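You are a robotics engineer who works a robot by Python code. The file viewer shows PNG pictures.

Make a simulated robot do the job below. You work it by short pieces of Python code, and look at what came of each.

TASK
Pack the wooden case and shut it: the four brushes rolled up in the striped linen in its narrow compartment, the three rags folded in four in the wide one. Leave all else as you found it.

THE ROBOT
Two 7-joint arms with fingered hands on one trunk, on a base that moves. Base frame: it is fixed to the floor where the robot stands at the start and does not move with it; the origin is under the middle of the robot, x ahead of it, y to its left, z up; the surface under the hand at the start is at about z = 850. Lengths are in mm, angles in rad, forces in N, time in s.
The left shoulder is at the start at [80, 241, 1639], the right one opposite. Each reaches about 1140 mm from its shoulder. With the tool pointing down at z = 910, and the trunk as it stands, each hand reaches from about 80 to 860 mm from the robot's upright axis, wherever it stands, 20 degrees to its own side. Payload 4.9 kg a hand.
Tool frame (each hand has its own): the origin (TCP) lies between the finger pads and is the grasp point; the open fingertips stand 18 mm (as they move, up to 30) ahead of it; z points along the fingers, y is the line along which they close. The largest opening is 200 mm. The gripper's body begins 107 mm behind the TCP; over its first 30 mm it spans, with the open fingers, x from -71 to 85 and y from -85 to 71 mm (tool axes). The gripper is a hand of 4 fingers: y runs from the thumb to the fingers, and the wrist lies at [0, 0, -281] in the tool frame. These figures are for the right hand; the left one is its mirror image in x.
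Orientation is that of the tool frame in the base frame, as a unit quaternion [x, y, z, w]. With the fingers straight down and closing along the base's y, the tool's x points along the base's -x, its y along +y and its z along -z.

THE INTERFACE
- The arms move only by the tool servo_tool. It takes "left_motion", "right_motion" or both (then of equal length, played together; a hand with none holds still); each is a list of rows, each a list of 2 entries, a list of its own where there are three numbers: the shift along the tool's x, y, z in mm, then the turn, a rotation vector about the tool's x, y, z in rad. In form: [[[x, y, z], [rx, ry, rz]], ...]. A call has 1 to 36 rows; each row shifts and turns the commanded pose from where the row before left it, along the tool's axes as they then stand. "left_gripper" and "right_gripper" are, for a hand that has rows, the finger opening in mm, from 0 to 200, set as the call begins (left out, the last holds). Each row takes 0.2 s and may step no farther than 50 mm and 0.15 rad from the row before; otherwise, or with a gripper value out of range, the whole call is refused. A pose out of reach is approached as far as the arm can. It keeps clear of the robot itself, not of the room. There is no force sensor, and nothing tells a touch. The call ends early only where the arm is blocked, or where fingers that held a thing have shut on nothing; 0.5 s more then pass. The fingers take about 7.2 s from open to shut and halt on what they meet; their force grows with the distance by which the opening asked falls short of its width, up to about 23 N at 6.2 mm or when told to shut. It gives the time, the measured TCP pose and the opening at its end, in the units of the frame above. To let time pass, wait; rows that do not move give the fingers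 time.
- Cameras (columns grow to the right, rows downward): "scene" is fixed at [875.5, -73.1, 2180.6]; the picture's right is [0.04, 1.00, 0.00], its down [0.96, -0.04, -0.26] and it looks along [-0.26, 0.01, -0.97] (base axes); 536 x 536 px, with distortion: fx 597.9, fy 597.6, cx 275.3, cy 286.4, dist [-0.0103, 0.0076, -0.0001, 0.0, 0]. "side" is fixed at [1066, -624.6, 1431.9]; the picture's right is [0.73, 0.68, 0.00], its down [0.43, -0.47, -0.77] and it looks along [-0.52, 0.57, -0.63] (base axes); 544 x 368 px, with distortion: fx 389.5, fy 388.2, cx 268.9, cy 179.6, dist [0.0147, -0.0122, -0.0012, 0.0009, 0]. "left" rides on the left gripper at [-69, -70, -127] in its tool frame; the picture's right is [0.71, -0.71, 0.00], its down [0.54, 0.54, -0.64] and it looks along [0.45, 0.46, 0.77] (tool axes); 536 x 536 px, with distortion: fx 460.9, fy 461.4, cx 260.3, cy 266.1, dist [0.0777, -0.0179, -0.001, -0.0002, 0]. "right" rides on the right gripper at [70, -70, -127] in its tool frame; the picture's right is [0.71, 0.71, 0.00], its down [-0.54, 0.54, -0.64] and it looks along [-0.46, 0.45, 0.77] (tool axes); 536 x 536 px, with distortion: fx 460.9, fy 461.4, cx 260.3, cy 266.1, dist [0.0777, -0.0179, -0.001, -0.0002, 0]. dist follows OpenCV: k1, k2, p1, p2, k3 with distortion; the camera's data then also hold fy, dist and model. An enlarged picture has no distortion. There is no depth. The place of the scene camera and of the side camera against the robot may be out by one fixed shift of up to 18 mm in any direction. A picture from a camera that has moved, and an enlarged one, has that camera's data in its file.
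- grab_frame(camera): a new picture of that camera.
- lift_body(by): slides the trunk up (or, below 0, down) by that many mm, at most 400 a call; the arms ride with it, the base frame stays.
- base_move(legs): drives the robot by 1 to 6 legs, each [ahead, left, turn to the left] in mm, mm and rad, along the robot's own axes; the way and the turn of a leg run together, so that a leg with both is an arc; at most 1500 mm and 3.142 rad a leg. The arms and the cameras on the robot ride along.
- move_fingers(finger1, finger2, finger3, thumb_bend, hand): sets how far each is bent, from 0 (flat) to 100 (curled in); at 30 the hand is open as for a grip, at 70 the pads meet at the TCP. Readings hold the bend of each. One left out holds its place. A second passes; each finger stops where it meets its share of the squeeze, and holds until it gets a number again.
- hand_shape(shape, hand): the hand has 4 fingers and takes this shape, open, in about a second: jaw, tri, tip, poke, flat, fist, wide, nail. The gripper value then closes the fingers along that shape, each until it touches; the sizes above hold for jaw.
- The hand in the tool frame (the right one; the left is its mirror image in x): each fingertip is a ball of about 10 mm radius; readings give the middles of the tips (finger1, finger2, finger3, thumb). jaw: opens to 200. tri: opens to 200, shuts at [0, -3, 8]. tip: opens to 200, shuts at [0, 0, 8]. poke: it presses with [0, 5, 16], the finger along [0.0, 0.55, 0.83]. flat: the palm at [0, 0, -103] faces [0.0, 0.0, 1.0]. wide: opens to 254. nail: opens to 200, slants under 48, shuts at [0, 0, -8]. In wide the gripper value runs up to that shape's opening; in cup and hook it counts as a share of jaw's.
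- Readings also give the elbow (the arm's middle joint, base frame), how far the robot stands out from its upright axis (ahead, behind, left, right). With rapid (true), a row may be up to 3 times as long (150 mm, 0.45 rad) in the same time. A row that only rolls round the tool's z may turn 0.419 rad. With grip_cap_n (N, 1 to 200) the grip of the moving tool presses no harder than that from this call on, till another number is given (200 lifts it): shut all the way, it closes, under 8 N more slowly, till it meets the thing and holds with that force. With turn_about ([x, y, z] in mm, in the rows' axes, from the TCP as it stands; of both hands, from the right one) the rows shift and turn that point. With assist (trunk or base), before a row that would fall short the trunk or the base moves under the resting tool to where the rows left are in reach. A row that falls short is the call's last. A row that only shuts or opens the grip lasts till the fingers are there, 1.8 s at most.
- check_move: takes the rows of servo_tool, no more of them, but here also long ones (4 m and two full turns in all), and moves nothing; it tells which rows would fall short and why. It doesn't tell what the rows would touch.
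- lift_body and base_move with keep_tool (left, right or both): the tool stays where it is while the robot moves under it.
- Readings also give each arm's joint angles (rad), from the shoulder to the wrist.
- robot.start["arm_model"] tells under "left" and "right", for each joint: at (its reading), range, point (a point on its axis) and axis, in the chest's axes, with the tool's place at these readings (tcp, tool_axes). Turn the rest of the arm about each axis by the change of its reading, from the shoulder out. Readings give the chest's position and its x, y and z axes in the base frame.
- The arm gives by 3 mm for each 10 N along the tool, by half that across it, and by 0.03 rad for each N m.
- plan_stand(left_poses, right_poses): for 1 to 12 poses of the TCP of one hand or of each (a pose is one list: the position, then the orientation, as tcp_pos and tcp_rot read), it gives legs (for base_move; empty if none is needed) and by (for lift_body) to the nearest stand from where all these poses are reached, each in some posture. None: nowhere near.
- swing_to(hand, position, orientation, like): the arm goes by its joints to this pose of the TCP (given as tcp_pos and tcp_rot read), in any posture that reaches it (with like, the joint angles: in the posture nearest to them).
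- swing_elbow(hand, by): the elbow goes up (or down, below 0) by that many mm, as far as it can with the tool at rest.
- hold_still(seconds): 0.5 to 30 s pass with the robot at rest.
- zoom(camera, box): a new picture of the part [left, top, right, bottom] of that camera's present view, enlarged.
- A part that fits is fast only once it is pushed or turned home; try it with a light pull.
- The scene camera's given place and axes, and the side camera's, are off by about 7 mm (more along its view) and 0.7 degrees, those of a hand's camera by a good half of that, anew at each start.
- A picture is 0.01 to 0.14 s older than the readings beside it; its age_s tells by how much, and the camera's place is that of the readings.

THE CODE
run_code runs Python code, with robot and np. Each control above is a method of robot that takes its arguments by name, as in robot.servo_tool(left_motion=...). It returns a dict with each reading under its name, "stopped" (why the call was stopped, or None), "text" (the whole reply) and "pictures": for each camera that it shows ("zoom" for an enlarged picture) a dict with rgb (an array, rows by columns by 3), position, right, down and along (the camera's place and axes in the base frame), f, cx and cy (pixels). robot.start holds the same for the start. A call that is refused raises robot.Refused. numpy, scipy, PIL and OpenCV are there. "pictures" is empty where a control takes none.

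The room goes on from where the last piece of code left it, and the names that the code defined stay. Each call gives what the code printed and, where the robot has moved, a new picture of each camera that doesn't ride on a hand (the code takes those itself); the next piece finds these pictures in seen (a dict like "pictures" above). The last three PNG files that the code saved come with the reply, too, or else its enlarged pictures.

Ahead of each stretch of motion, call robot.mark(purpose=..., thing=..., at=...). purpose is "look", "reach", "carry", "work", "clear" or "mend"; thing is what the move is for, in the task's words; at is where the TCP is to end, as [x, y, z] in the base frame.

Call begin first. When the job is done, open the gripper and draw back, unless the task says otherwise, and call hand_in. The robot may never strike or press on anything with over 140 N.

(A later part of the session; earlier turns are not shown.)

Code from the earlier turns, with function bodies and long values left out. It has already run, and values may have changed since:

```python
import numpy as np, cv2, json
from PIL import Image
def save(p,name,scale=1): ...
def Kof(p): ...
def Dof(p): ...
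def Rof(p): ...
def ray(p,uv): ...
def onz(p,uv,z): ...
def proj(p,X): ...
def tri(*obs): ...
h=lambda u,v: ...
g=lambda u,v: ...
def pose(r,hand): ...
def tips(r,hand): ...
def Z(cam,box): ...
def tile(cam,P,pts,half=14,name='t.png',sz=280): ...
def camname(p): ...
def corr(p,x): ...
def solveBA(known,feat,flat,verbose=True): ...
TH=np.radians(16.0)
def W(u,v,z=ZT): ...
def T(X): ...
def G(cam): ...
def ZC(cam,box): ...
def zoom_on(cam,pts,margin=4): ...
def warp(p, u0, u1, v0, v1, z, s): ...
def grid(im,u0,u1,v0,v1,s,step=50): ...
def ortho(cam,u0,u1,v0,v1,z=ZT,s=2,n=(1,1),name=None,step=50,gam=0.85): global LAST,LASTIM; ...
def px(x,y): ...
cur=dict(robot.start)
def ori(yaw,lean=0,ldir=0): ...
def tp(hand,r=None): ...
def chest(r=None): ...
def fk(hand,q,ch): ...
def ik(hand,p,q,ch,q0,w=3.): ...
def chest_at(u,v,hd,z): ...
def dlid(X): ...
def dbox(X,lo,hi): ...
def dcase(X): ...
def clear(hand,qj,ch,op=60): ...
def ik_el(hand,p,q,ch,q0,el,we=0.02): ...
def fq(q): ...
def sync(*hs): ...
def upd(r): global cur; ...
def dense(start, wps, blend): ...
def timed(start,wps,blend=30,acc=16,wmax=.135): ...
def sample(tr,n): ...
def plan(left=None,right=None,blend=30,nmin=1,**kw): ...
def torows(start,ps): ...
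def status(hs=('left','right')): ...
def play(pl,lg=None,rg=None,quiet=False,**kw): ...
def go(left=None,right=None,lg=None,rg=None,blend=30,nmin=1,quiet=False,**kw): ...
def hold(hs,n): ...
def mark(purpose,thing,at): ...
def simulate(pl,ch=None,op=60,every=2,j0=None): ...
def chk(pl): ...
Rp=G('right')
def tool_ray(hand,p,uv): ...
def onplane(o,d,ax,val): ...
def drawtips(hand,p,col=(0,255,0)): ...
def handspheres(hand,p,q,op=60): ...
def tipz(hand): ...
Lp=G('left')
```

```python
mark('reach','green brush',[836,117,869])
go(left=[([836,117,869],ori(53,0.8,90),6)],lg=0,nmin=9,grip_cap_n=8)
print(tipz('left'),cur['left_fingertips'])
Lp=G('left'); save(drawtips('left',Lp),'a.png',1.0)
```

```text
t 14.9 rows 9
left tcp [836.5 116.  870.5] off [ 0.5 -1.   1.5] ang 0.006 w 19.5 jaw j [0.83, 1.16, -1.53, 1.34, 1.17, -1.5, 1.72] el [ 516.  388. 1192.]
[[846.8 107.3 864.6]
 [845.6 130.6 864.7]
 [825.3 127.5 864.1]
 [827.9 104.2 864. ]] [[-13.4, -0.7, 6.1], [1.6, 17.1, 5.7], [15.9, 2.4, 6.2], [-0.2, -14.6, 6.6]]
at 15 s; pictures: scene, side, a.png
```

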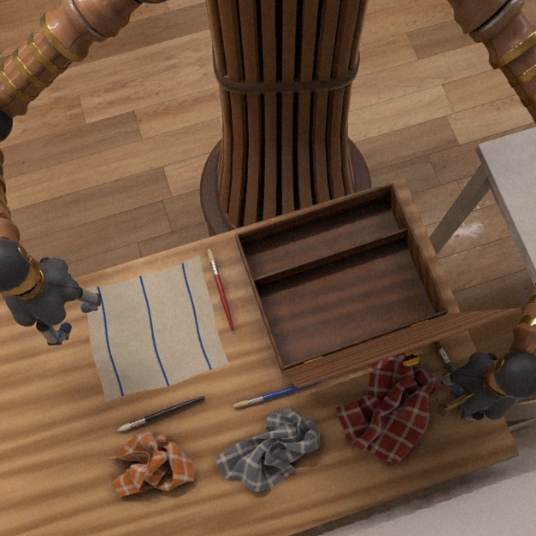

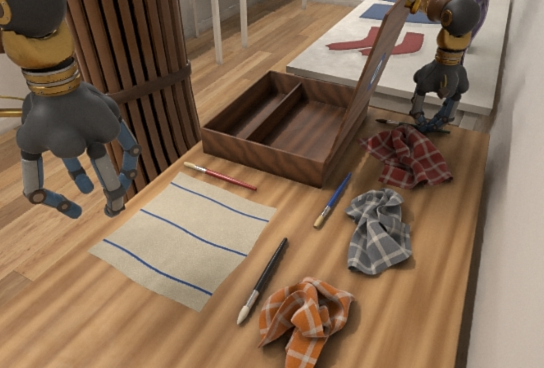

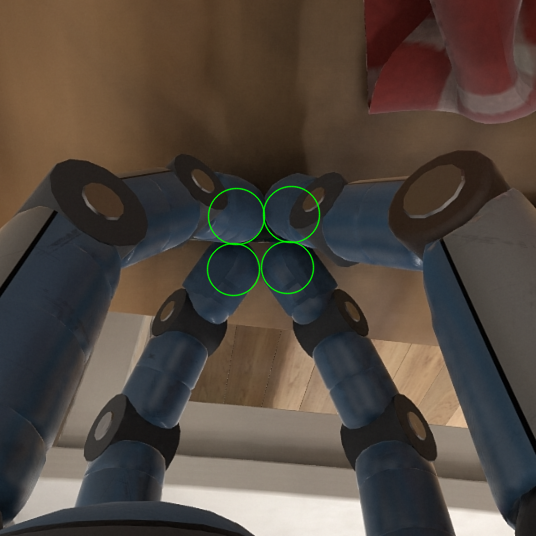

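```python
mark('carry','green brush',[836,122,890])
go(left=[([836,118,880],None,6),([836,124,892],None,8)])
print(tipz('left'),cur['left_fingertips'])
save(zoom_on('side',[W(700,117,851),W(900,117,851),W(830,117,950)]),'b.png',1.3)
```

```text
t 16.2 rows 4
left tcp [836.3 124.1 891.6] off [ 0.3  0.1 -0.4] ang 0.006 w 19.5 jaw j [0.85, 1.19, -1.52, 1.37, 1.19, -1.53, 1.72] el [ 516.  398. 1203.]
[[844.7 114.8 886.7]
 [844.5 137.2 886.8]
 [824.7 134.5 886.6]
 [827.7 112.2 885.1]] [[-12.2, -2.3, 5.1], [1.4, 15.4, 4.7], [15.6, 1.3, 4.8], [-0.2, -14.6, 6.6]]
at 16 s; pictures: scene, side, b.png
```

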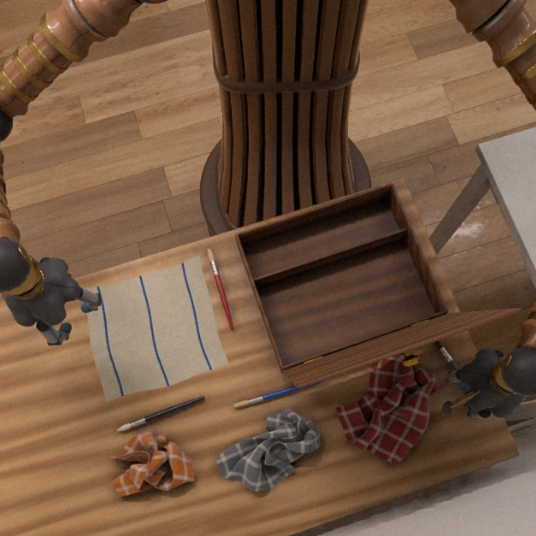

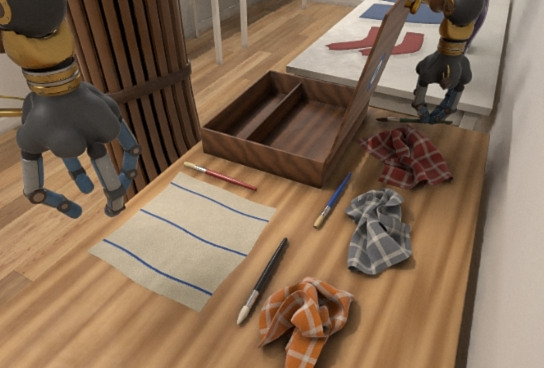

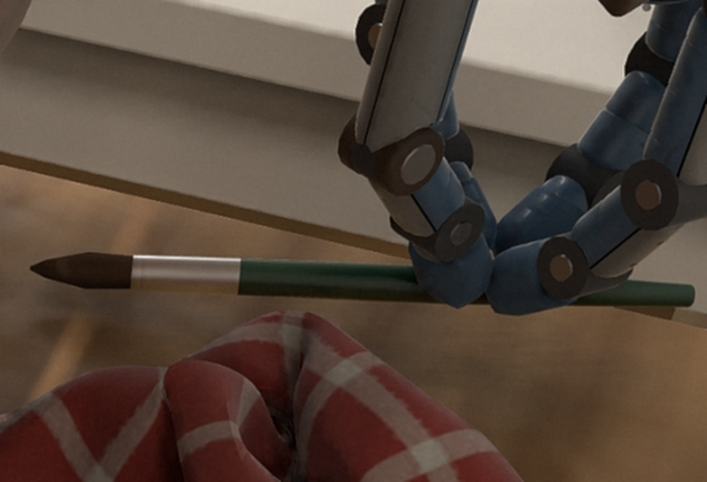

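```python
zs=zoom_on('side',[W(700,117,851),W(900,117,851),W(830,117,950)])
zc=zoom_on('scene',[W(700,80,870),W(920,80,870),W(700,160,870),W(920,160,870)])
Lp=G('left')
save(zs,'a.png',1);save(zc,'b.png',1);save(drawtips('left',Lp),'c.png',1)
print(zs['rgb'].shape,zc['rgb'].shape)
```

```text
(371, 544, 3) (536, 536, 3)
at 16 s; pictures: a.png, b.png, c.png
```

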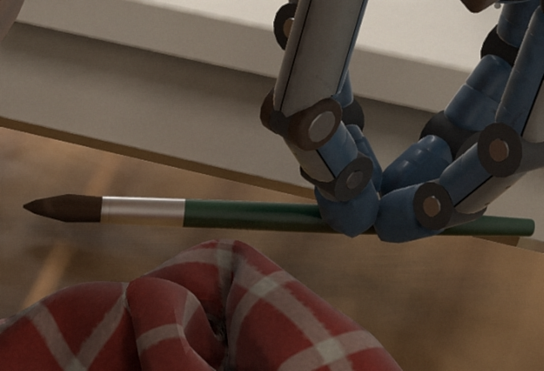

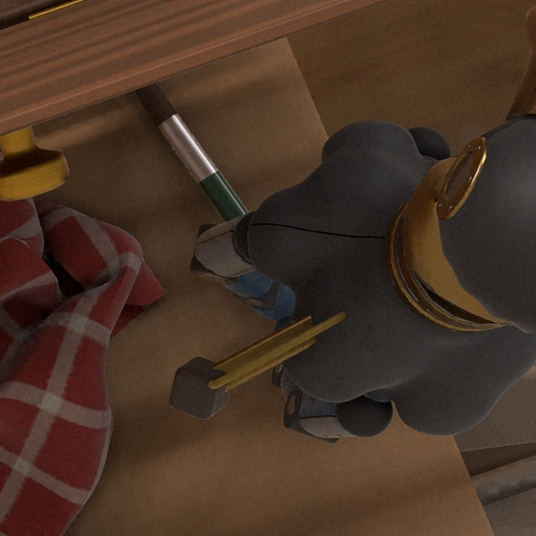

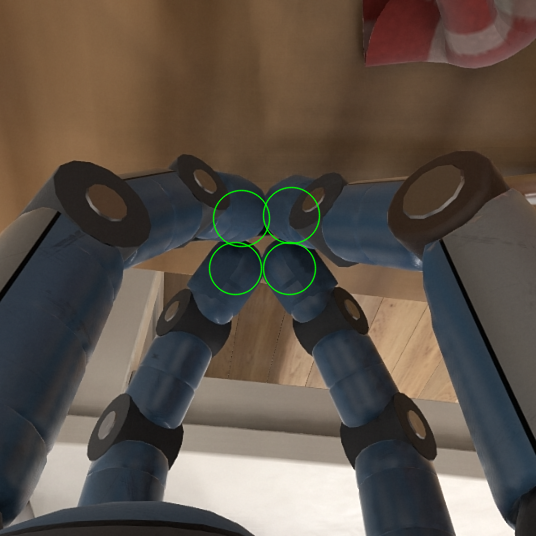

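```python
print(T(tri((zs,(102,209)),(zc,(168,119)))[0]),T(tri((zs,(185,212)),(zc,(208,177)))[0]))
c=tipz('left').mean(0);n=np.array([-np.sin(np.radians(8)),np.cos(np.radians(8)),0])
def onpl(p,uv,c,n):
    o,d=ray(p,uv);o=T(o);d=T(d);return o+d*((c-o)@n)/(d@n)
for uv in [(24,206),(102,209),(185,212),(315,217),(470,225),(533,227)]: print(onpl(zs,uv,c,n))
print(c, 'tips seen', onpl(zs,(354,212),tipz('left')[3],n),onpl(zs,(400,217),tipz('left')[0],n))
```

```text
[731.9 106.3 860.9] [764.5 112.3 865. ]
[701.  105.8 854.2]
[732.5 110.2 858.8]
[765.3 114.8 863.6]
[815.4 121.9 870.9]
[873.5 130.  878.4]
[896.3 133.2 882. ]
[835.4 124.7 886.3] tips seen [829.8 112.5 882.1] [847.2 115.2 883. ]
at 16 s; pictures: none, as the robot has not moved
```

```python
mark('mend','green brush',[879,116,872])
go(left=[([860,120,884],ori(44,0.8,90),12),([879,116,876],ori(36,0.8,90),10),([879,116,872.5],None,4)])
go(left=[([879,116,872.5],None)],lg=44,nmin=5)
print(tipz('left'),cur['left_fingertips'])
Lp=G('left');save(drawtips('left',Lp),'c.png',1)
```

```text
t 17.7 rows 6
left tcp [878.9 115.9 873.2] off [-0.1 -0.1  0.7] ang 0.004 w 19.5 jaw j [0.74, 1.21, -1.52, 1.16, 1.23, -1.45, 1.34] el [ 538.  359. 1214.]
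t 19.5 rows 5
left tcp [879.2 115.8 873. ] off [ 0.2 -0.2  0.5] ang 0.007 w 43.0 jaw j [0.74, 1.21, -1.52, 1.16, 1.23, -1.45, 1.34] el [ 537.  359. 1213.]
[[898.   90.2 865.8]
 [905.5 134.5 864.3]
 [859.6 141.4 864.6]
 [854.1  96.6 865.1]] [[-31.7, 0.1, 7.7], [-0.4, 32.4, 8.5], [32.4, -0.5, 7.9], [-0.5, -31.5, 8.1]]
at 20 s; pictures: scene, side, c.png
```

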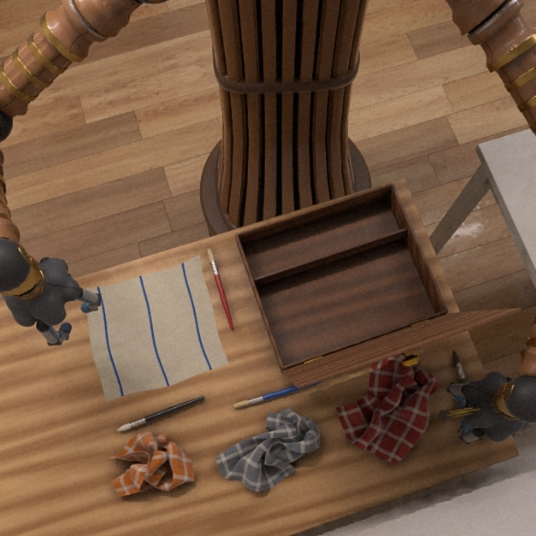

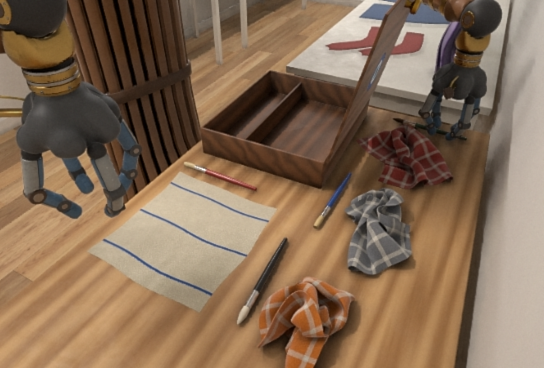

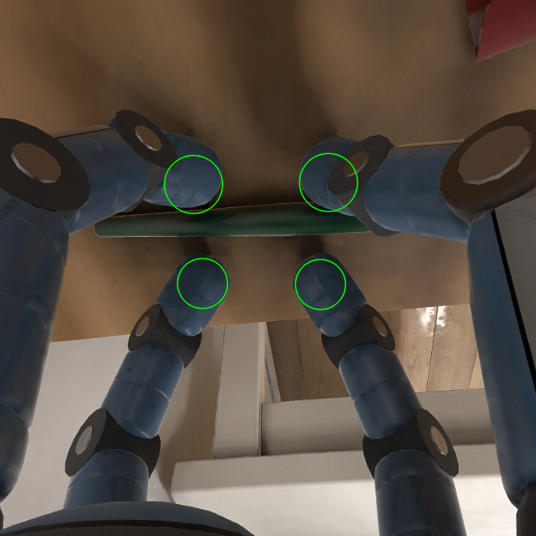

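```python
mark('reach','green brush',[838,185,940])
go(left=[([877,118,900],None,20),([838,185,940],ori(81))],quiet=True)
r=upd(robot.hand_shape(shape='nail',hand='left'));print(r['text'])
ortho('scene',720,970,40,190,z=857,s=3,name='a.png',step=20);
Lp=G('left');save(drawtips('left',Lp),'c.png',1)
```

```text
time_s: 22.6
left_tcp_pos: [755.1, 408.8, 939.4]
left_tcp_rot: [-0.064, 0.998, -0.001, 0.003]
left_gripper_width: 191.1
left_shape: nail
left_bend: [12.0, 30.0, 12.0, 32.0]
left_fingertips: [[-136.8, -0.3, -4.8], [0.1, 107.9, 8.7], [135.2, -0.1, -4.6], [0.0, -106.0, 8.8]]
left_joint angles: [0.941, 1.208, -1.452, 1.429, 1.19, -1.621, 2.152]
left_elbow: [360.0, 556.0, 1214.0]
right_tcp_pos: [582.4, -473.7, 1031.2]
right_tcp_rot: [-0.001, 1.0, 0.001, -0.001]
right_gripper_width: 54.4
right_shape: jaw
right_bend: [59.0, 59.0, 59.0, 59.0]
right_fingertips: [[37.3, -0.3, 8.0], [-0.7, 37.4, 8.3], [-36.8, -0.1, 8.0], [-0.7, -37.6, 9.5]]
right_joint angles: [1.307, 1.038, -1.262, 1.951, 1.143, -2.014, -1.11]
right_elbow: [220.0, -609.0, 1152.0]
trunk travel left (down, up): [-386.0, 454.0]
robot x, y, heading: [2.8, -3.5, -0.0]
stands out: [900.0, 300.0, 640.0, 700.0]
chest position: [5.9, -0.4, 1368.0]
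chest axes: [[1.0, 0.0, -0.0043], [0.0, 1.0, 0.0003], [0.0043, -0.0003, 1.0]]
at 23 s; pictures: scene, side, a.png, c.png
```

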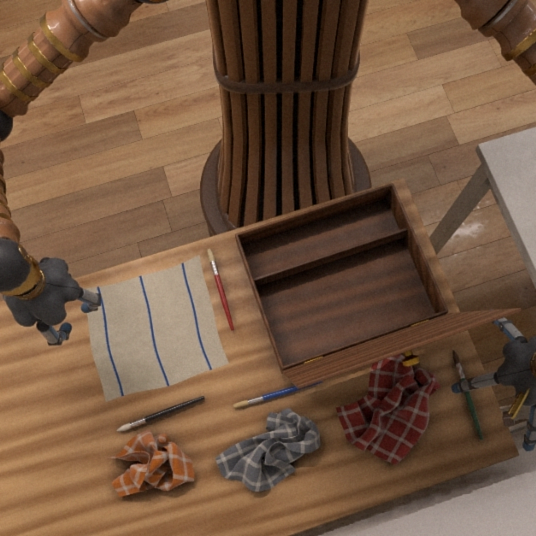

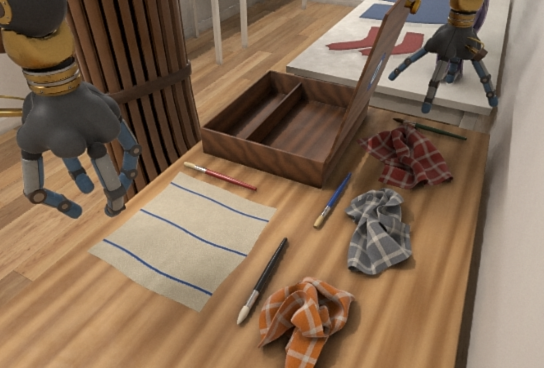

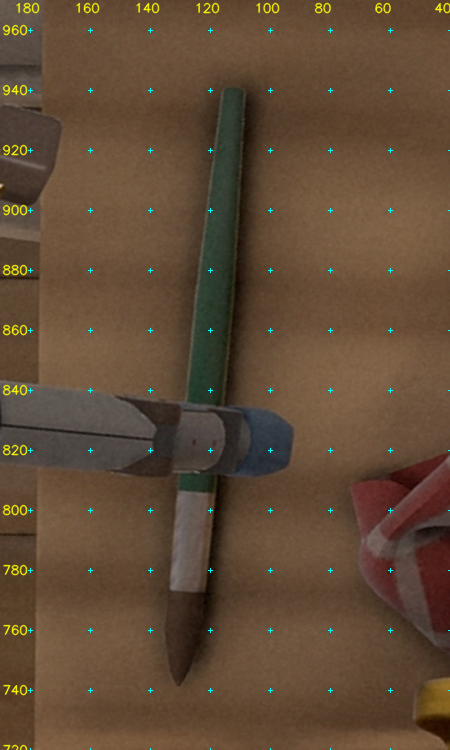

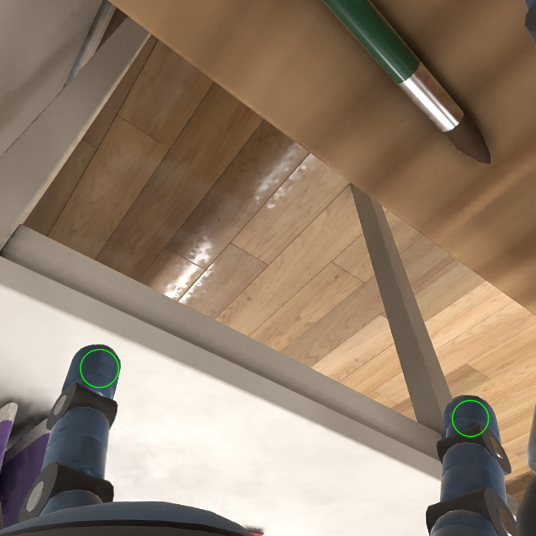

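```python
mark('reach','green brush',[838,120,880])
go(left=[([838,170,912],ori(83),5),([838,150,895],ori(84.5),4)],lg=23,nmin=22)
print(tipz('left'),cur['left_fingertips'],cur['left_bend'])
Lp=G('left');save(drawtips('left',Lp),'c.png',1.2)
save(zoom_on('side',[W(680,150,851),W(990,150,851),W(830,150,990)]),'b.png',1.5)
```

```text
t 27.6 rows 22
left tcp [838.1 149.3 895. ] off [ 0.1 -0.7  0. ] ang 0.007 w 22.9 nail j [0.88, 1.16, -1.47, 1.38, 1.14, -1.57, 2.23] el [ 506.  407. 1192.]
[[980.1 134.9 906.4]
 [840.2 170.  902.3]
 [693.9 163.9 906.6]
 [835.2 127.9 903.3]] [[-142.8, -0.3, -10.5], [-0.1, 20.8, -7.3], [144.9, 0.3, -12.5], [0.7, -21.6, -8.3]] [0.0, 71.0, 0.0, 60.0]
at 28 s; pictures: scene, side, c.png, b.png
```

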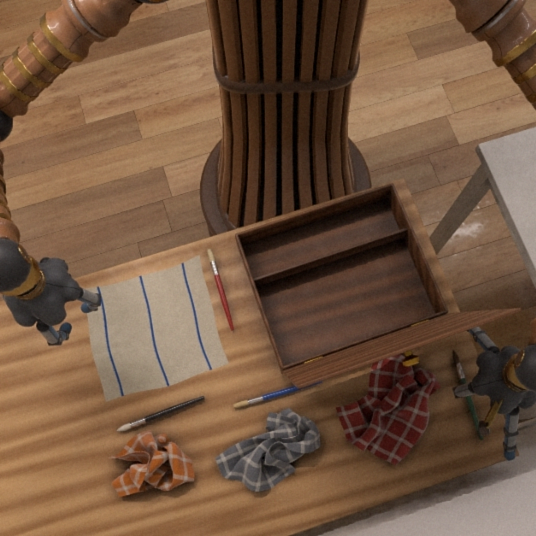

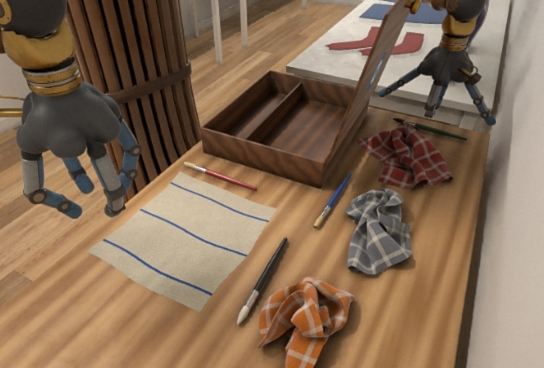

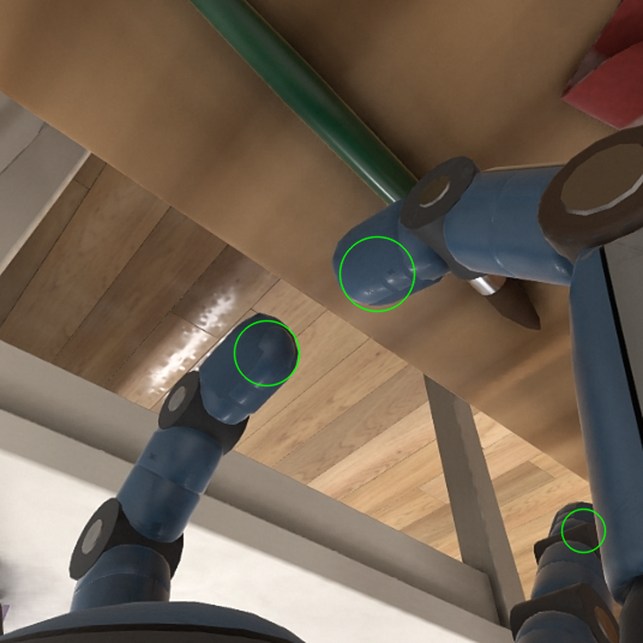

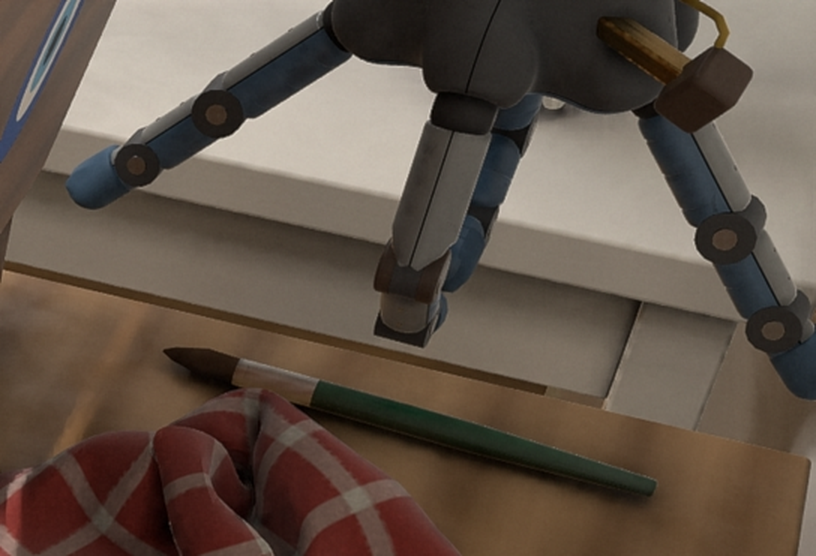

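```python
for uv in [(217,0),(300,90),(390,187),(540,328)]: print(T(onz(Lp,(uv[0]/1.2,uv[1]/1.2),857.2)))
# where the seen tips lie against the told ones
for uv,i in [((377,264),3),((264,348),1)]:
    X=tips(cur,'left')[i]; print(T(onz(Lp,(uv[0]/1.2,uv[1]/1.2),X[2]))-T(X))
```

```text
[901.  113.2 857.2]
[870.9 116.8 857.2]
[830.1 121.8 857.2]
[743.6 127.9 857.2]
[ 2.1 -2.1  0. ]
[ 1.8 -1.2  0. ]
at 28 s; pictures: none, as the robot has not moved
```

```python
mark('reach','green brush',[838,121.5,853])
go(left=[([838,122,875],ori(84),15),([838,122,853],None,6)],blend=10)
print(tipz('left'),cur['left_fingertips'])
Lp=G('left');save(drawtips('left',Lp),'a.png',1)
```

```text
t 29.5 rows 7
left tcp [838.6 121.  853.1] off [ 0.6 -1.   0.1] ang 0.005 w 22.9 nail j [0.82, 1.12, -1.49, 1.31, 1.11, -1.52, 2.23] el [ 511.  381. 1175.]
[[980.5 105.2 863.9]
 [841.  141.7 860.4]
 [694.6 137.1 865.3]
 [836.4 100.4 861.3]] [[-142.8, -0.3, -10.5], [-0.1, 20.8, -7.3], [144.9, 0.3, -12.5], [0.0, -20.8, -8.2]]
at 29 s; pictures: scene, side, a.png
```

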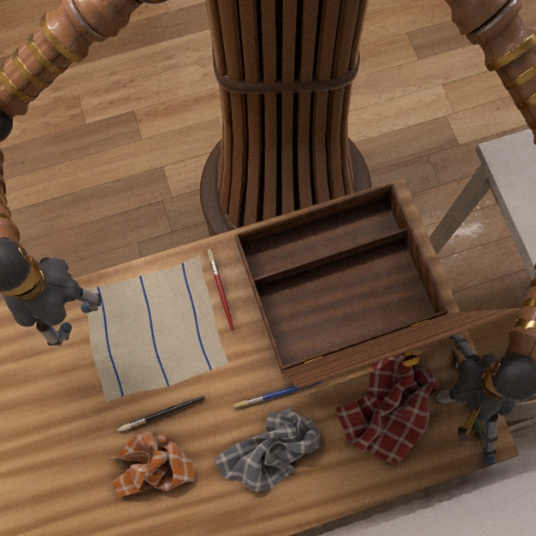

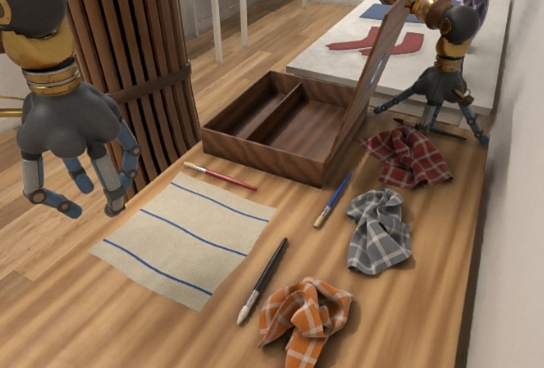

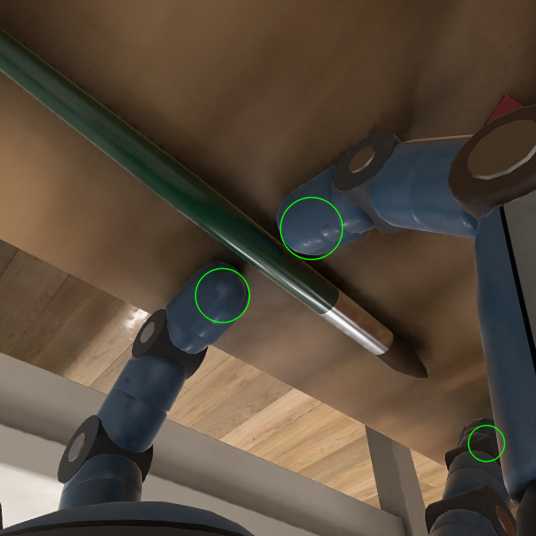

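```python
go(left=[([838,122,850.5],None,2)],nmin=2)
print(tipz('left'),cur['left_fingertips'])
```

```text
t 30.0 rows 2
left tcp [838.9 121.2 852.2] off [ 0.9 -0.8  1.7] ang 0.005 w 23.1 nail j [0.82, 1.12, -1.49, 1.31, 1.11, -1.52, 2.22] el [ 511.  380. 1175.]
[[980.8 105.3 863. ]
 [841.2 141.8 859.5]
 [694.9 137.2 864.4]
 [836.6 100.5 860.4]] [[-142.8, -0.3, -10.5], [-0.1, 20.8, -7.3], [144.9, 0.3, -12.5], [0.0, -20.8, -8.2]]
at 30 s; pictures: scene, side
```

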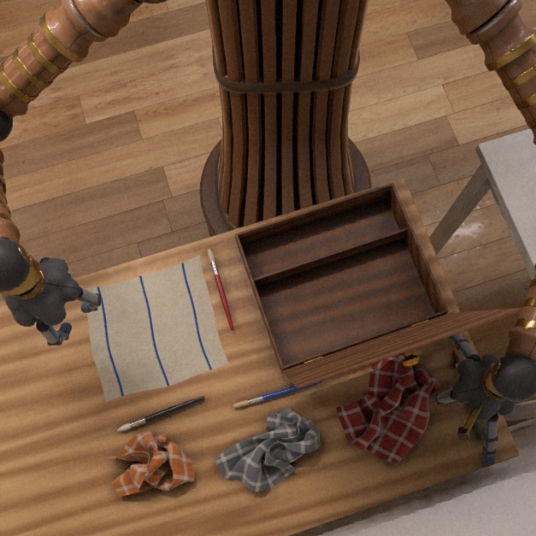

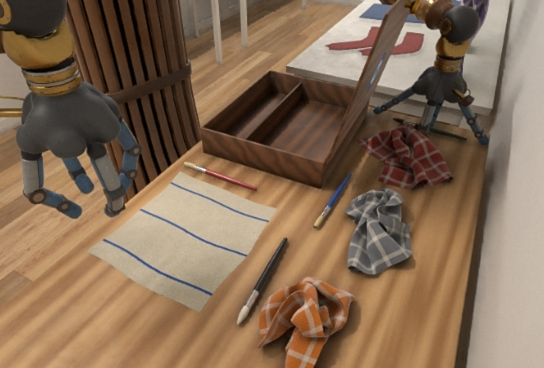

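```python
play(hold(['left'],5),lg=0,grip_cap_n=5)
print(tipz('left'),cur['left_fingertips'])
mark('carry','green brush',[838,124,882])
go(left=[([838,122,868],None,7),([838,126,884],None,8)])
print(tipz('left'),cur['left_fingertips'])
zs=zoom_on('side',[W(720,120,851),W(960,120,851),W(830,120,950)]);save(zs,'b.png',1.4)
Lp=G('left');save(drawtips('left',Lp),'a.png',1)
```

```text
t 32.1 rows 5
left tcp [838.6 121.  853.6] off [ 0.6 -1.   3.1] ang 0.006 w 9.9 nail j [0.82, 1.12, -1.49, 1.31, 1.11, -1.52, 2.23] el [ 511.  381. 1175.]
[[973.4 106.6 858. ]
 [840.3 134.9 863.1]
 [702.  135.8 858.3]
 [837.  107.  860.8]] [[-135.5, 0.3, -3.9], [-0.2, 14.0, -9.5], [137.4, -0.2, -5.2], [0.1, -14.1, -7.2]]
t 33.6 rows 5
left tcp [838.1 125.3 884. ] off [ 0.1 -0.7  0. ] ang 0.005 w 9.9 nail j [0.84, 1.15, -1.48, 1.36, 1.14, -1.56, 2.24] el [ 513.  391. 1188.]
[[969.1 111.1 887. ]
 [839.8 139.2 893.5]
 [716.4 138.2 879.3]
 [836.9 112.4 893.3]] [[-131.8, -0.2, -2.5], [-0.2, 14.0, -9.5], [122.4, -0.2, 4.2], [-0.2, -13.0, -9.3]]
at 34 s; pictures: scene, side, b.png, a.png
```

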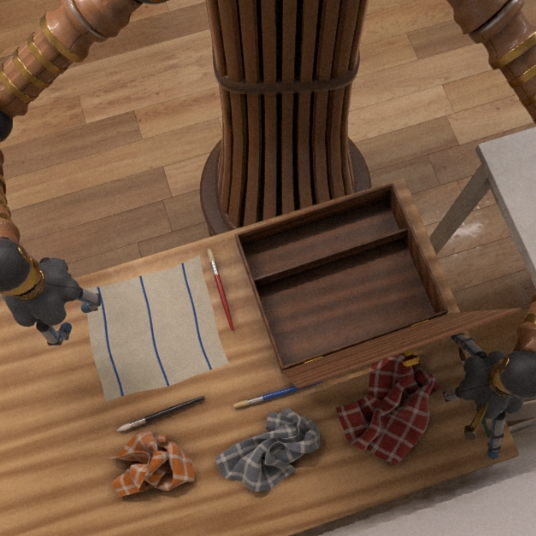

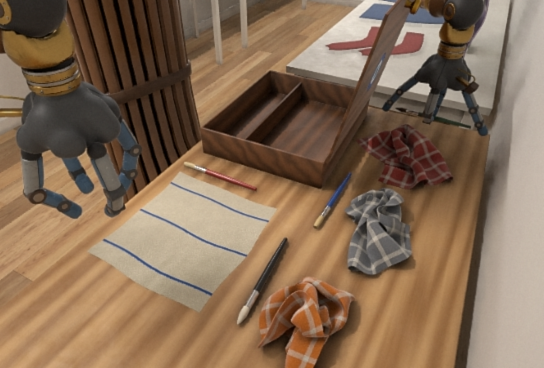

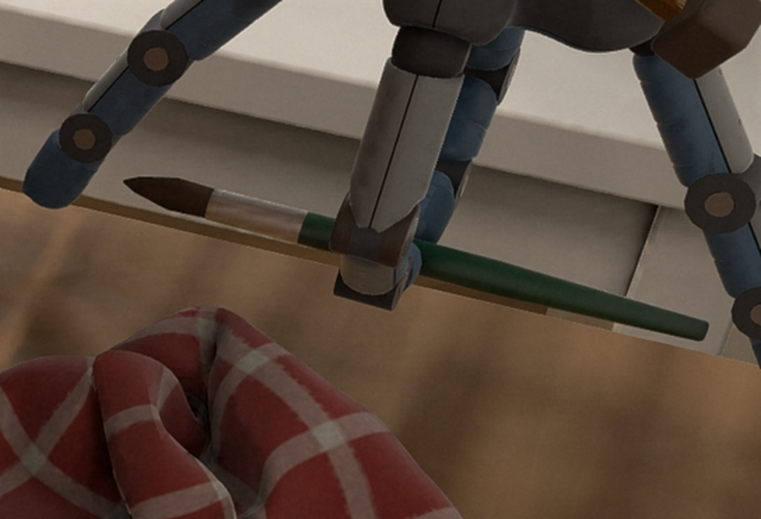

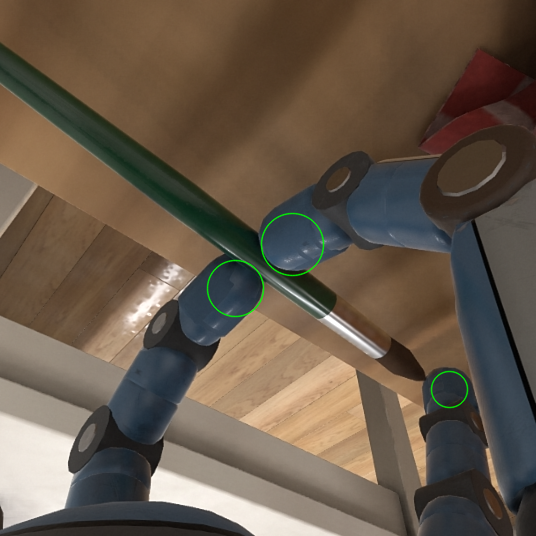

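```python
mark('carry','green brush',[423,-105,1010])
go(left=[([835,215,900],ori(82),25),([770,255,905],ori(75),30)],quiet=True)
print(cur['left_fingertips'],cur['left_gripper_width'])
r=upd(robot.lift_body(by=110));sync()
pl=plan(left=[([640,255,1012],ori(55),35),([520,170,1012],ori(30),35),([423,-105,1010],ori(-16),35)],right=[([600,-590,1000],ori(20))])
simulate({'left':pl['left']},op=280,every=3)
```

```text
[[-131.8, -0.2, -2.5], [-0.2, 14.0, -9.5], [122.4, -0.2, 4.2], [-0.4, -12.9, -9.3]] 9.9
left 0 [ 755.  254. 1014.] e0 [1.19, 1.15, -1.57, 1.67, 1.16, -1.61, 2.02] {'lid_hand': 4, 'lid_arm': 91, 'case': 84, 'elbow': array([ 428.,  509., 1296.])}
left 3 [ 657.  254. 1012.] e0 [1.37, 1.15, -1.7, 1.96, 1.14, -1.62, 1.9] {'lid_hand': 22, 'lid_arm': 110, 'case': 73, 'elbow': array([ 369.,  553., 1291.])}
left 6 [ 568.  204. 1012.] e0 [1.4, 1.16, -1.82, 2.2, 1.09, -1.63, 1.82] {'lid_hand': 9, 'lid_arm': 144, 'case': 73, 'elbow': array([ 355.,  560., 1289.])}
left 9 [ 505.  127. 1012.] e0 [1.27, 1.14, -1.89, 2.34, 1.05, -1.65, 1.79] {'lid_hand': 56, 'lid_arm': 192, 'case': 73, 'elbow': array([ 395.,  527., 1280.])}
left 12 [ 471.   30. 1011.] e0 [1.0, 1.11, -1.88, 2.33, 1.03, -1.68, 1.76] {'lid_hand': 53, 'lid_arm': 225, 'case': 72, 'elbow': array([ 465.,  444., 1267.])}
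left 15 [ 436.  -67. 1010.] e0 [0.71, 1.09, -1.82, 2.25, 1.04, -1.69, 1.68] {'lid_hand': 88, 'lid_arm': 211, 'case': 71, 'elbow': array([ 516.,  339., 1261.])}
left 17 [ 423. -105. 1010.] e0 [0.6, 1.09, -1.8, 2.21, 1.05, -1.69, 1.64] {'lid_hand': 104, 'lid_arm': 198, 'case': 71, 'elbow': array([ 528.,  295., 1262.])}
at 37 s; pictures: scene, side
```

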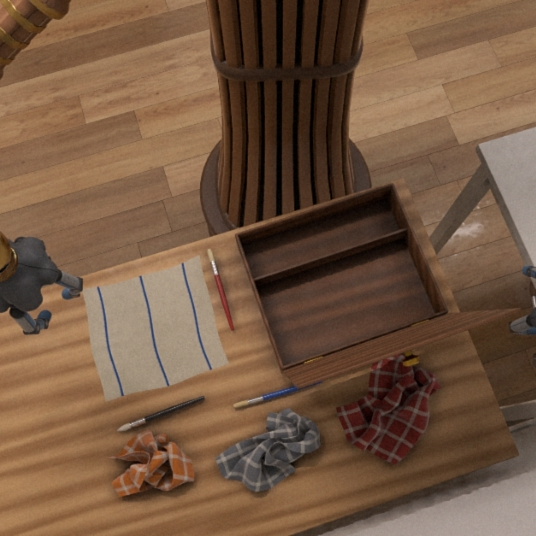

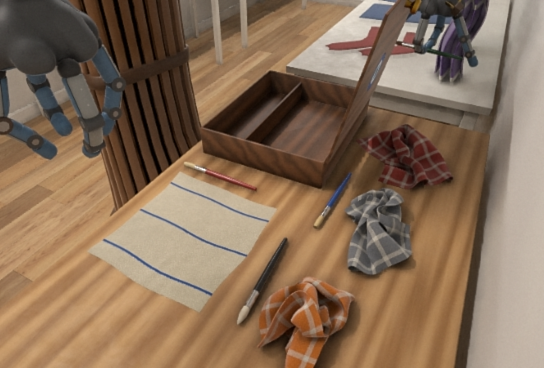

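```python
def handspheres(hand,p,q,op=60):
    s=[([0,0,-136],72),([0,0,-190],45),([0,0,-230],42),([0,0,-281],44),([70 if hand=='right' else -70,-70,-127],20)]
    ops=op if isinstance(op,(tuple,list)) else (op,op)   # (across x, across y)
    for d in ([1,0],[0,1],[-1,0],[0,-1]):
        r=(ops[0] if d[0] else ops[1])/2+10;k=[10,37,110,146];I=lambda y:np.interp(r,k,y)
        for rr,zz,ra in ((r,I([8,8,8,-11]),10),(I([29,54,111,131]),I([-8,-11,-17,-31]),12),(I([56,72,98,104]),I([-42,-50,-58,-65]),14),(I([57,65,78,80]),-88,12)): s.append(([d[0]*rr,d[1]*rr,zz],ra))
    return p+q.apply(np.array([a for a,b in s],float)),np.array([b for a,b in s],float)
upd(robot.hand_shape(shape='nail',hand='right'))
mark('carry','green brush',[423,-105,1010])
go(left=[([620,255,1012],ori(58),35),([490,190,1012],ori(32),35),([423,-105,1010],ori(-16),35)],right=[([640,-640,1000],ori(2))],rg=23)
def drive_to(u,v,hd,**kw):
    x,y,th=cur['robot x, y, heading']
    C=np.array(cur['chest axes']);th=np.arctan2(C[0][1],C[0][0])
    tgt=W(u,v,0)[:2];dth=TH+np.radians(hd)-th
    d=np.array([[np.cos(th),np.sin(th)],[-np.sin(th),np.cos(th)]])@(tgt-[x,y])
    if abs(dth)>1e-4: a=np.sin(dth)/dth;b=(1-np.cos(dth))/dth;d=np.linalg.solve([[a,-b],[b,a]],d)
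    print('leg',d,dth)
    r=upd(robot.base_move(legs=[[float(d[0]),float(d[1]),float(dth)]],**kw));sync()
    x,y,th=cur['robot x, y, heading'];print(r['stopped'],'base',T([x,y,0]),np.degrees(th-TH),'t',cur['time_s']);status()
mark('carry','green brush',[430,-470,1010])
drive_to(-5,-490,0,keep_tool='right')
print(cur['left_fingertips'],cur['left_gripper_width'])
```

```text
t 43.3 rows 19
left tcp [ 422.7 -103.5 1009. ] off [-0.3  1.5 -1. ] ang 0.007 w 7.6 nail j [0.62, 1.06, -1.8, 2.23, 1.03, -1.72, 1.63] el [ 522.  299. 1253.]
right tcp [ 639.5 -640.5 1000.4] off [-0.5 -0.5  0.4] ang 0.006 w 22.9 nail j [0.85, 1.11, -1.32, 1.2, 1.04, -1.61, -0.03] el [ 221. -602. 1288.]
leg [  61.2 -483.6] 0.27935268031875937
None base [  -8.  -479.1    0. ] -0.01447751585003073 t 53.8
left tcp [ 429.6 -465.7 1008.8] off [0. 0. 0.] ang 0.000 w 6.7 nail j [0.61, 1.06, -1.8, 2.23, 1.03, -1.71, 1.63] el [ 411.  -52. 1254.]
right tcp [ 641.1 -636.5 1000.8] off [0. 0. 0.] ang 0.000 w 22.9 nail j [0.75, 0.87, -1.4, 1.8, 0.9, -1.84, 0.86] el [ 358. -932. 1198.]
[[-131.8, -0.2, -2.5], [-0.7, 12.5, -8.2], [122.4, -0.2, 4.2], [0.1, -13.2, -7.2]] 6.7
at 54 s; pictures: scene, side
```

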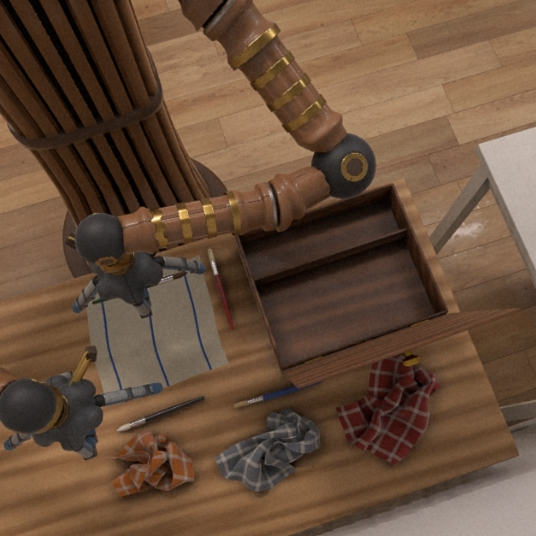

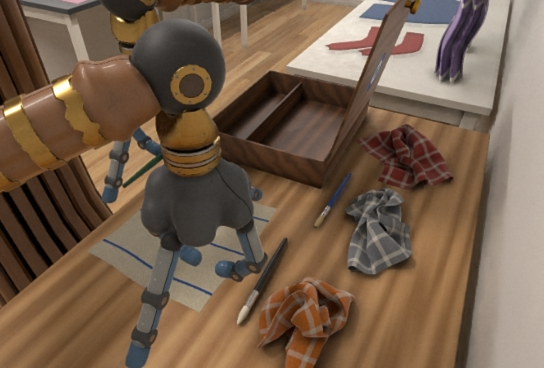

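```python
Lp=G('left');Rp=G('right')
Image.fromarray(np.hstack([drawtips('left',Lp),drawtips('right',Rp)])).save('a.png')
z=zoom_on('scene',[W(330,-300,1000),W(750,-820,1000),W(330,-820,1000),W(750,-300,1000)])
z2=dict(z);z2['rgb']=drawtips('left',z);save(drawtips('right',z2),'b.png',1.6)
```

```text
at 54 s; pictures: a.png, b.png
```

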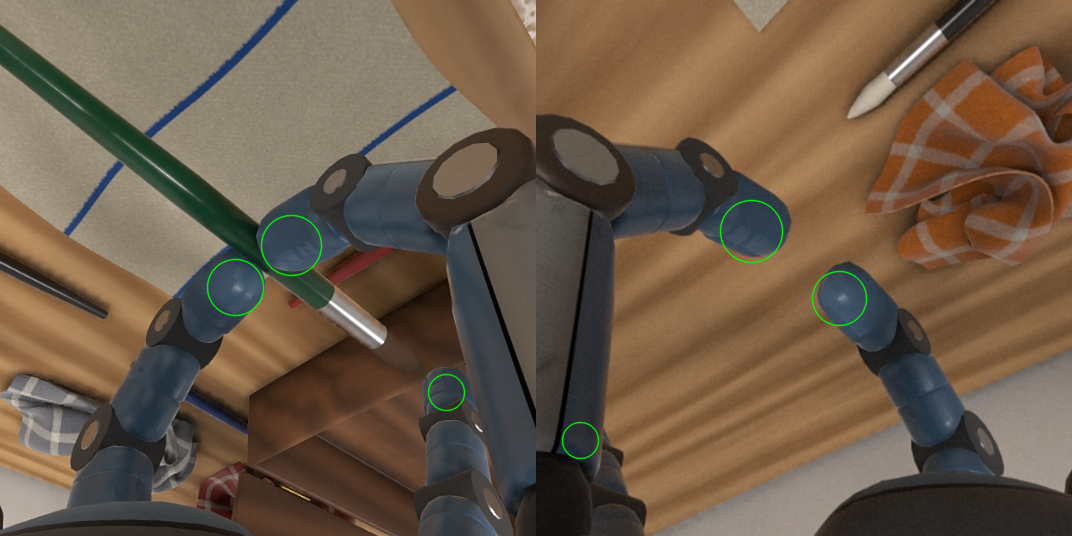

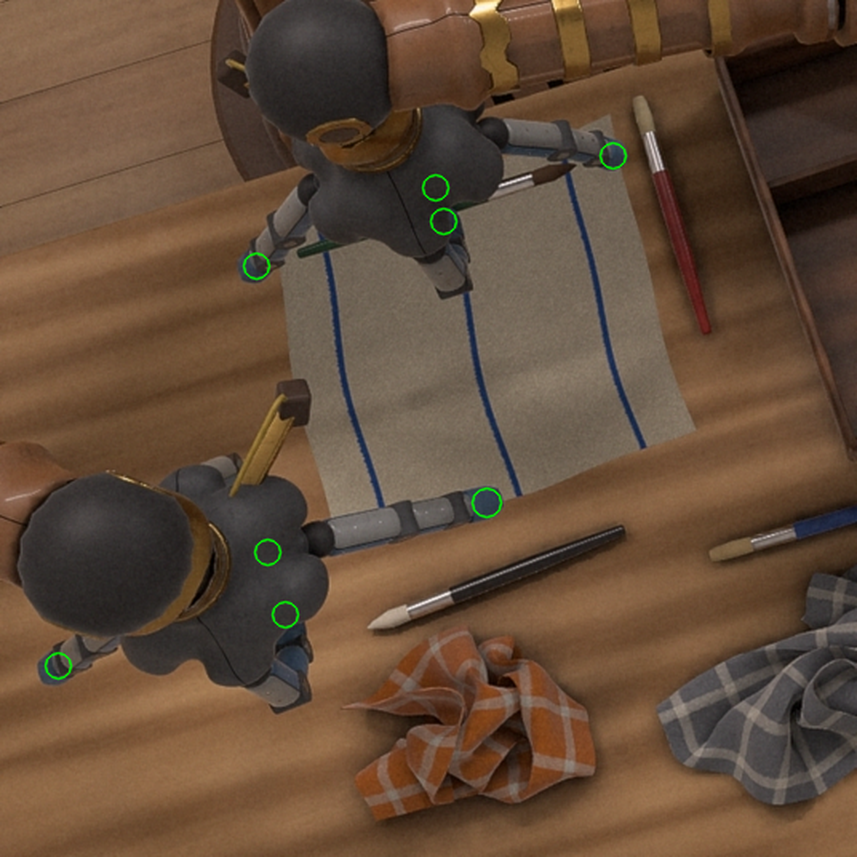

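```python
ortho('scene',630,750,-650,-140,z=857,s=2.4,n=(1,2),name='a.png',step=20);
ortho('scene',320,560,-370,-240,z=857,s=3,name='b.png',step=20);
ortho(Rp,630,750,-660,-500,z=857,s=4,name='c.png',step=20);
```

```text
at 54 s; pictures: a.png, b.png, c.png
```

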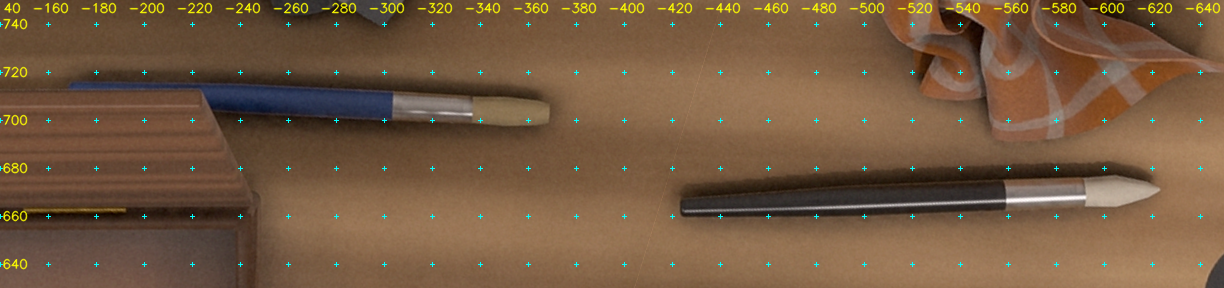

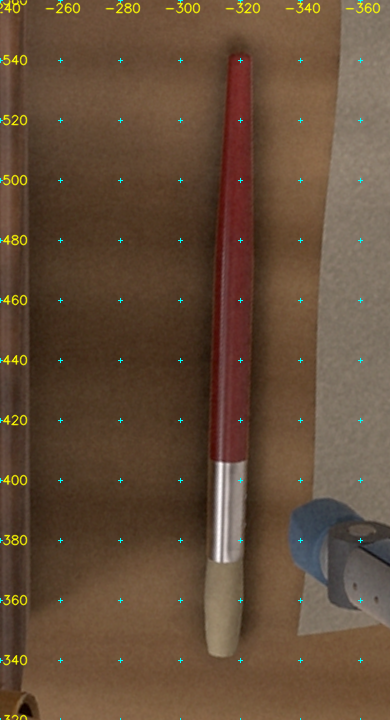

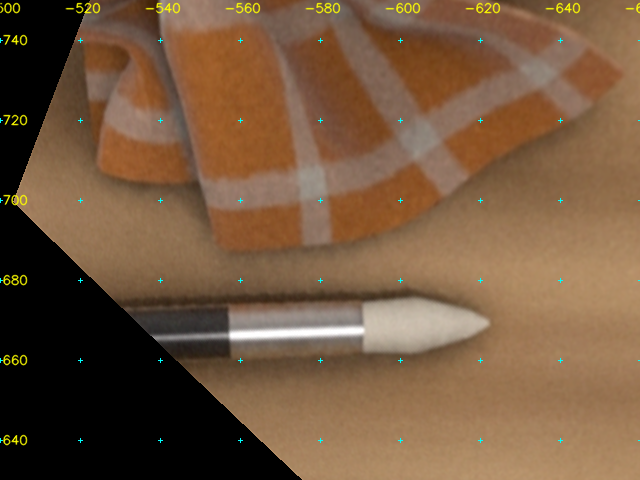

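```python
mark('carry','green brush',[425,-481,869])
go(left=[([425,-481,895],ori(-1.5),30),([425,-481,870],None,10)],right=[([667,-525,900],ori(2),35),([667,-525,858],None,8)],blend=20)
upd(robot.move_fingers(finger1=0,finger3=0,hand='left'))
print(cur['left_fingertips'],cur['left_gripper_width'],cur['left_bend']);print(tipz('right'))
Lp=G('left');Rp=G('right')
Image.fromarray(np.hstack([drawtips('left',Lp),drawtips('right',Rp)])).save('a.png')
```

```text
t 57.2 rows 11
left tcp [ 425.5 -481.4  870.4] off [ 0.5 -0.4  0.4] ang 0.002 w 6.1 nail j [0.61, 0.95, -2.0, 2.01, 0.83, -1.51, 1.53] el [ 385.  -71. 1206.]
right tcp [ 667.3 -525.1  858.3] off [ 0.3 -0.1  0.3] ang 0.002 w 22.9 nail j [0.46, 0.81, -1.44, 1.42, 0.8, -1.56, 0.89] el [ 388. -834. 1175.]
[[-130.3, 0.1, 0.2], [-0.7, 12.5, -8.2], [123.1, 0.0, 1.0], [-0.4, -11.8, -8.1]] 115.9 [15.0, 74.0, 21.0, 64.0]
[[ 662.6 -380.1  869. ]
 [ 688.2 -524.9  866.2]
 [ 672.2 -670.   870.1]
 [ 645.4 -525.9  866.8]]
at 58 s; pictures: scene, side, a.png
```

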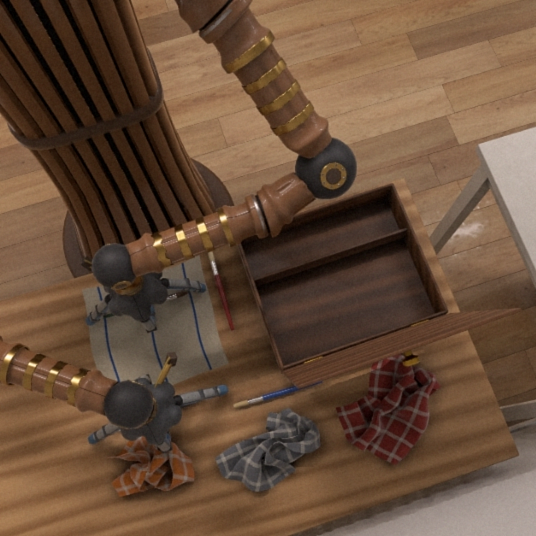

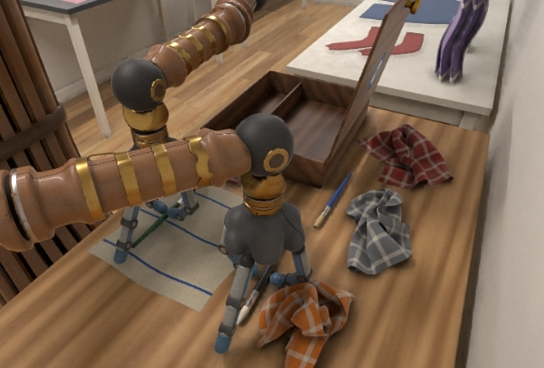

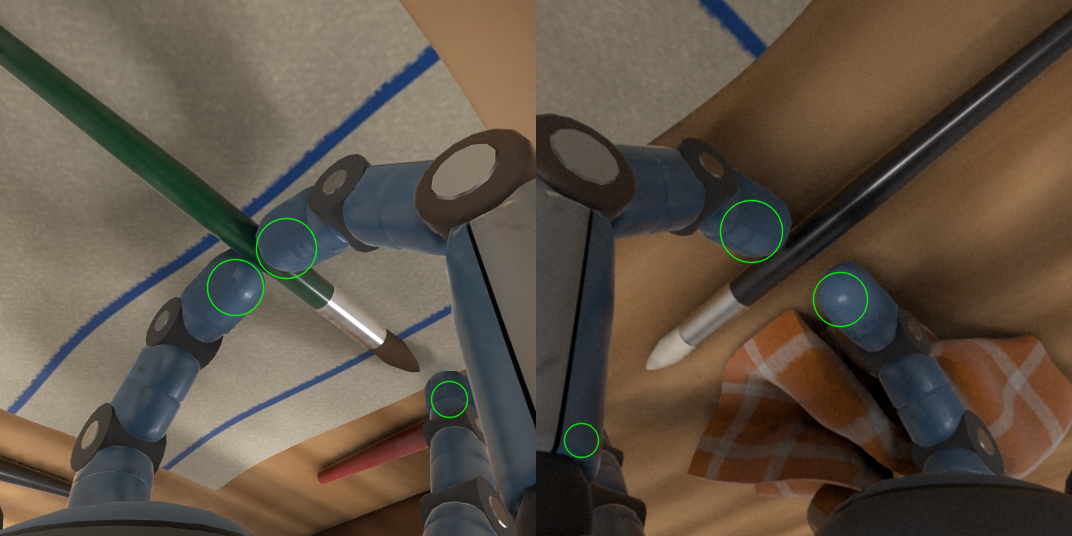

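```python
mark('reach','black brush',[667,-525,851])
go(left=[([425,-481,868],None,2)],right=[([667,-525,851],None,4)],quiet=True)
status();print(cur['left_fingertips'])
play(hold(['right'],5),rg=4,grip_cap_n=5)
print(cur['left_fingertips'],cur['left_bend']);print(cur['right_fingertips'],cur['right_bend'])
```

```text
left tcp [ 425.3 -481.7  868.1] off [ 0.3 -0.7  0.1] ang 0.002 w 113.8 fingers j [0.61, 0.95, -2.0, 2.01, 0.83, -1.5, 1.53] el [ 384.  -71. 1205.]
right tcp [ 667.1 -525.4  851.5] off [ 0.1 -0.4  0.5] ang 0.004 w 23.1 nail j [0.46, 0.81, -1.45, 1.41, 0.79, -1.55, 0.88] el [ 386. -833. 1173.]
[[-128.1, 0.4, 1.0], [-0.7, 12.5, -8.2], [123.1, 0.0, 1.0], [-0.4, -11.8, -8.1]]
t 61.0 rows 5
right tcp [ 667.6 -525.4  853.7] off [ 0.6 -0.4  2.7] ang 0.004 w 10.7 nail j [0.46, 0.81, -1.44, 1.41, 0.79, -1.55, 0.88] el [ 387. -833. 1174.]
[[-128.1, 0.4, 1.0], [-0.7, 12.5, -8.2], [123.1, 0.0, 1.0], [-0.4, -11.8, -8.1]] [16.0, 74.0, 21.0, 64.0]
[[135.6, 0.5, -4.0], [0.0, 13.9, -9.4], [-133.8, 0.0, -3.7], [0.0, -14.4, -7.6]] [13.0, 73.0, 14.0, 63.0]
at 61 s; pictures: scene, side
```

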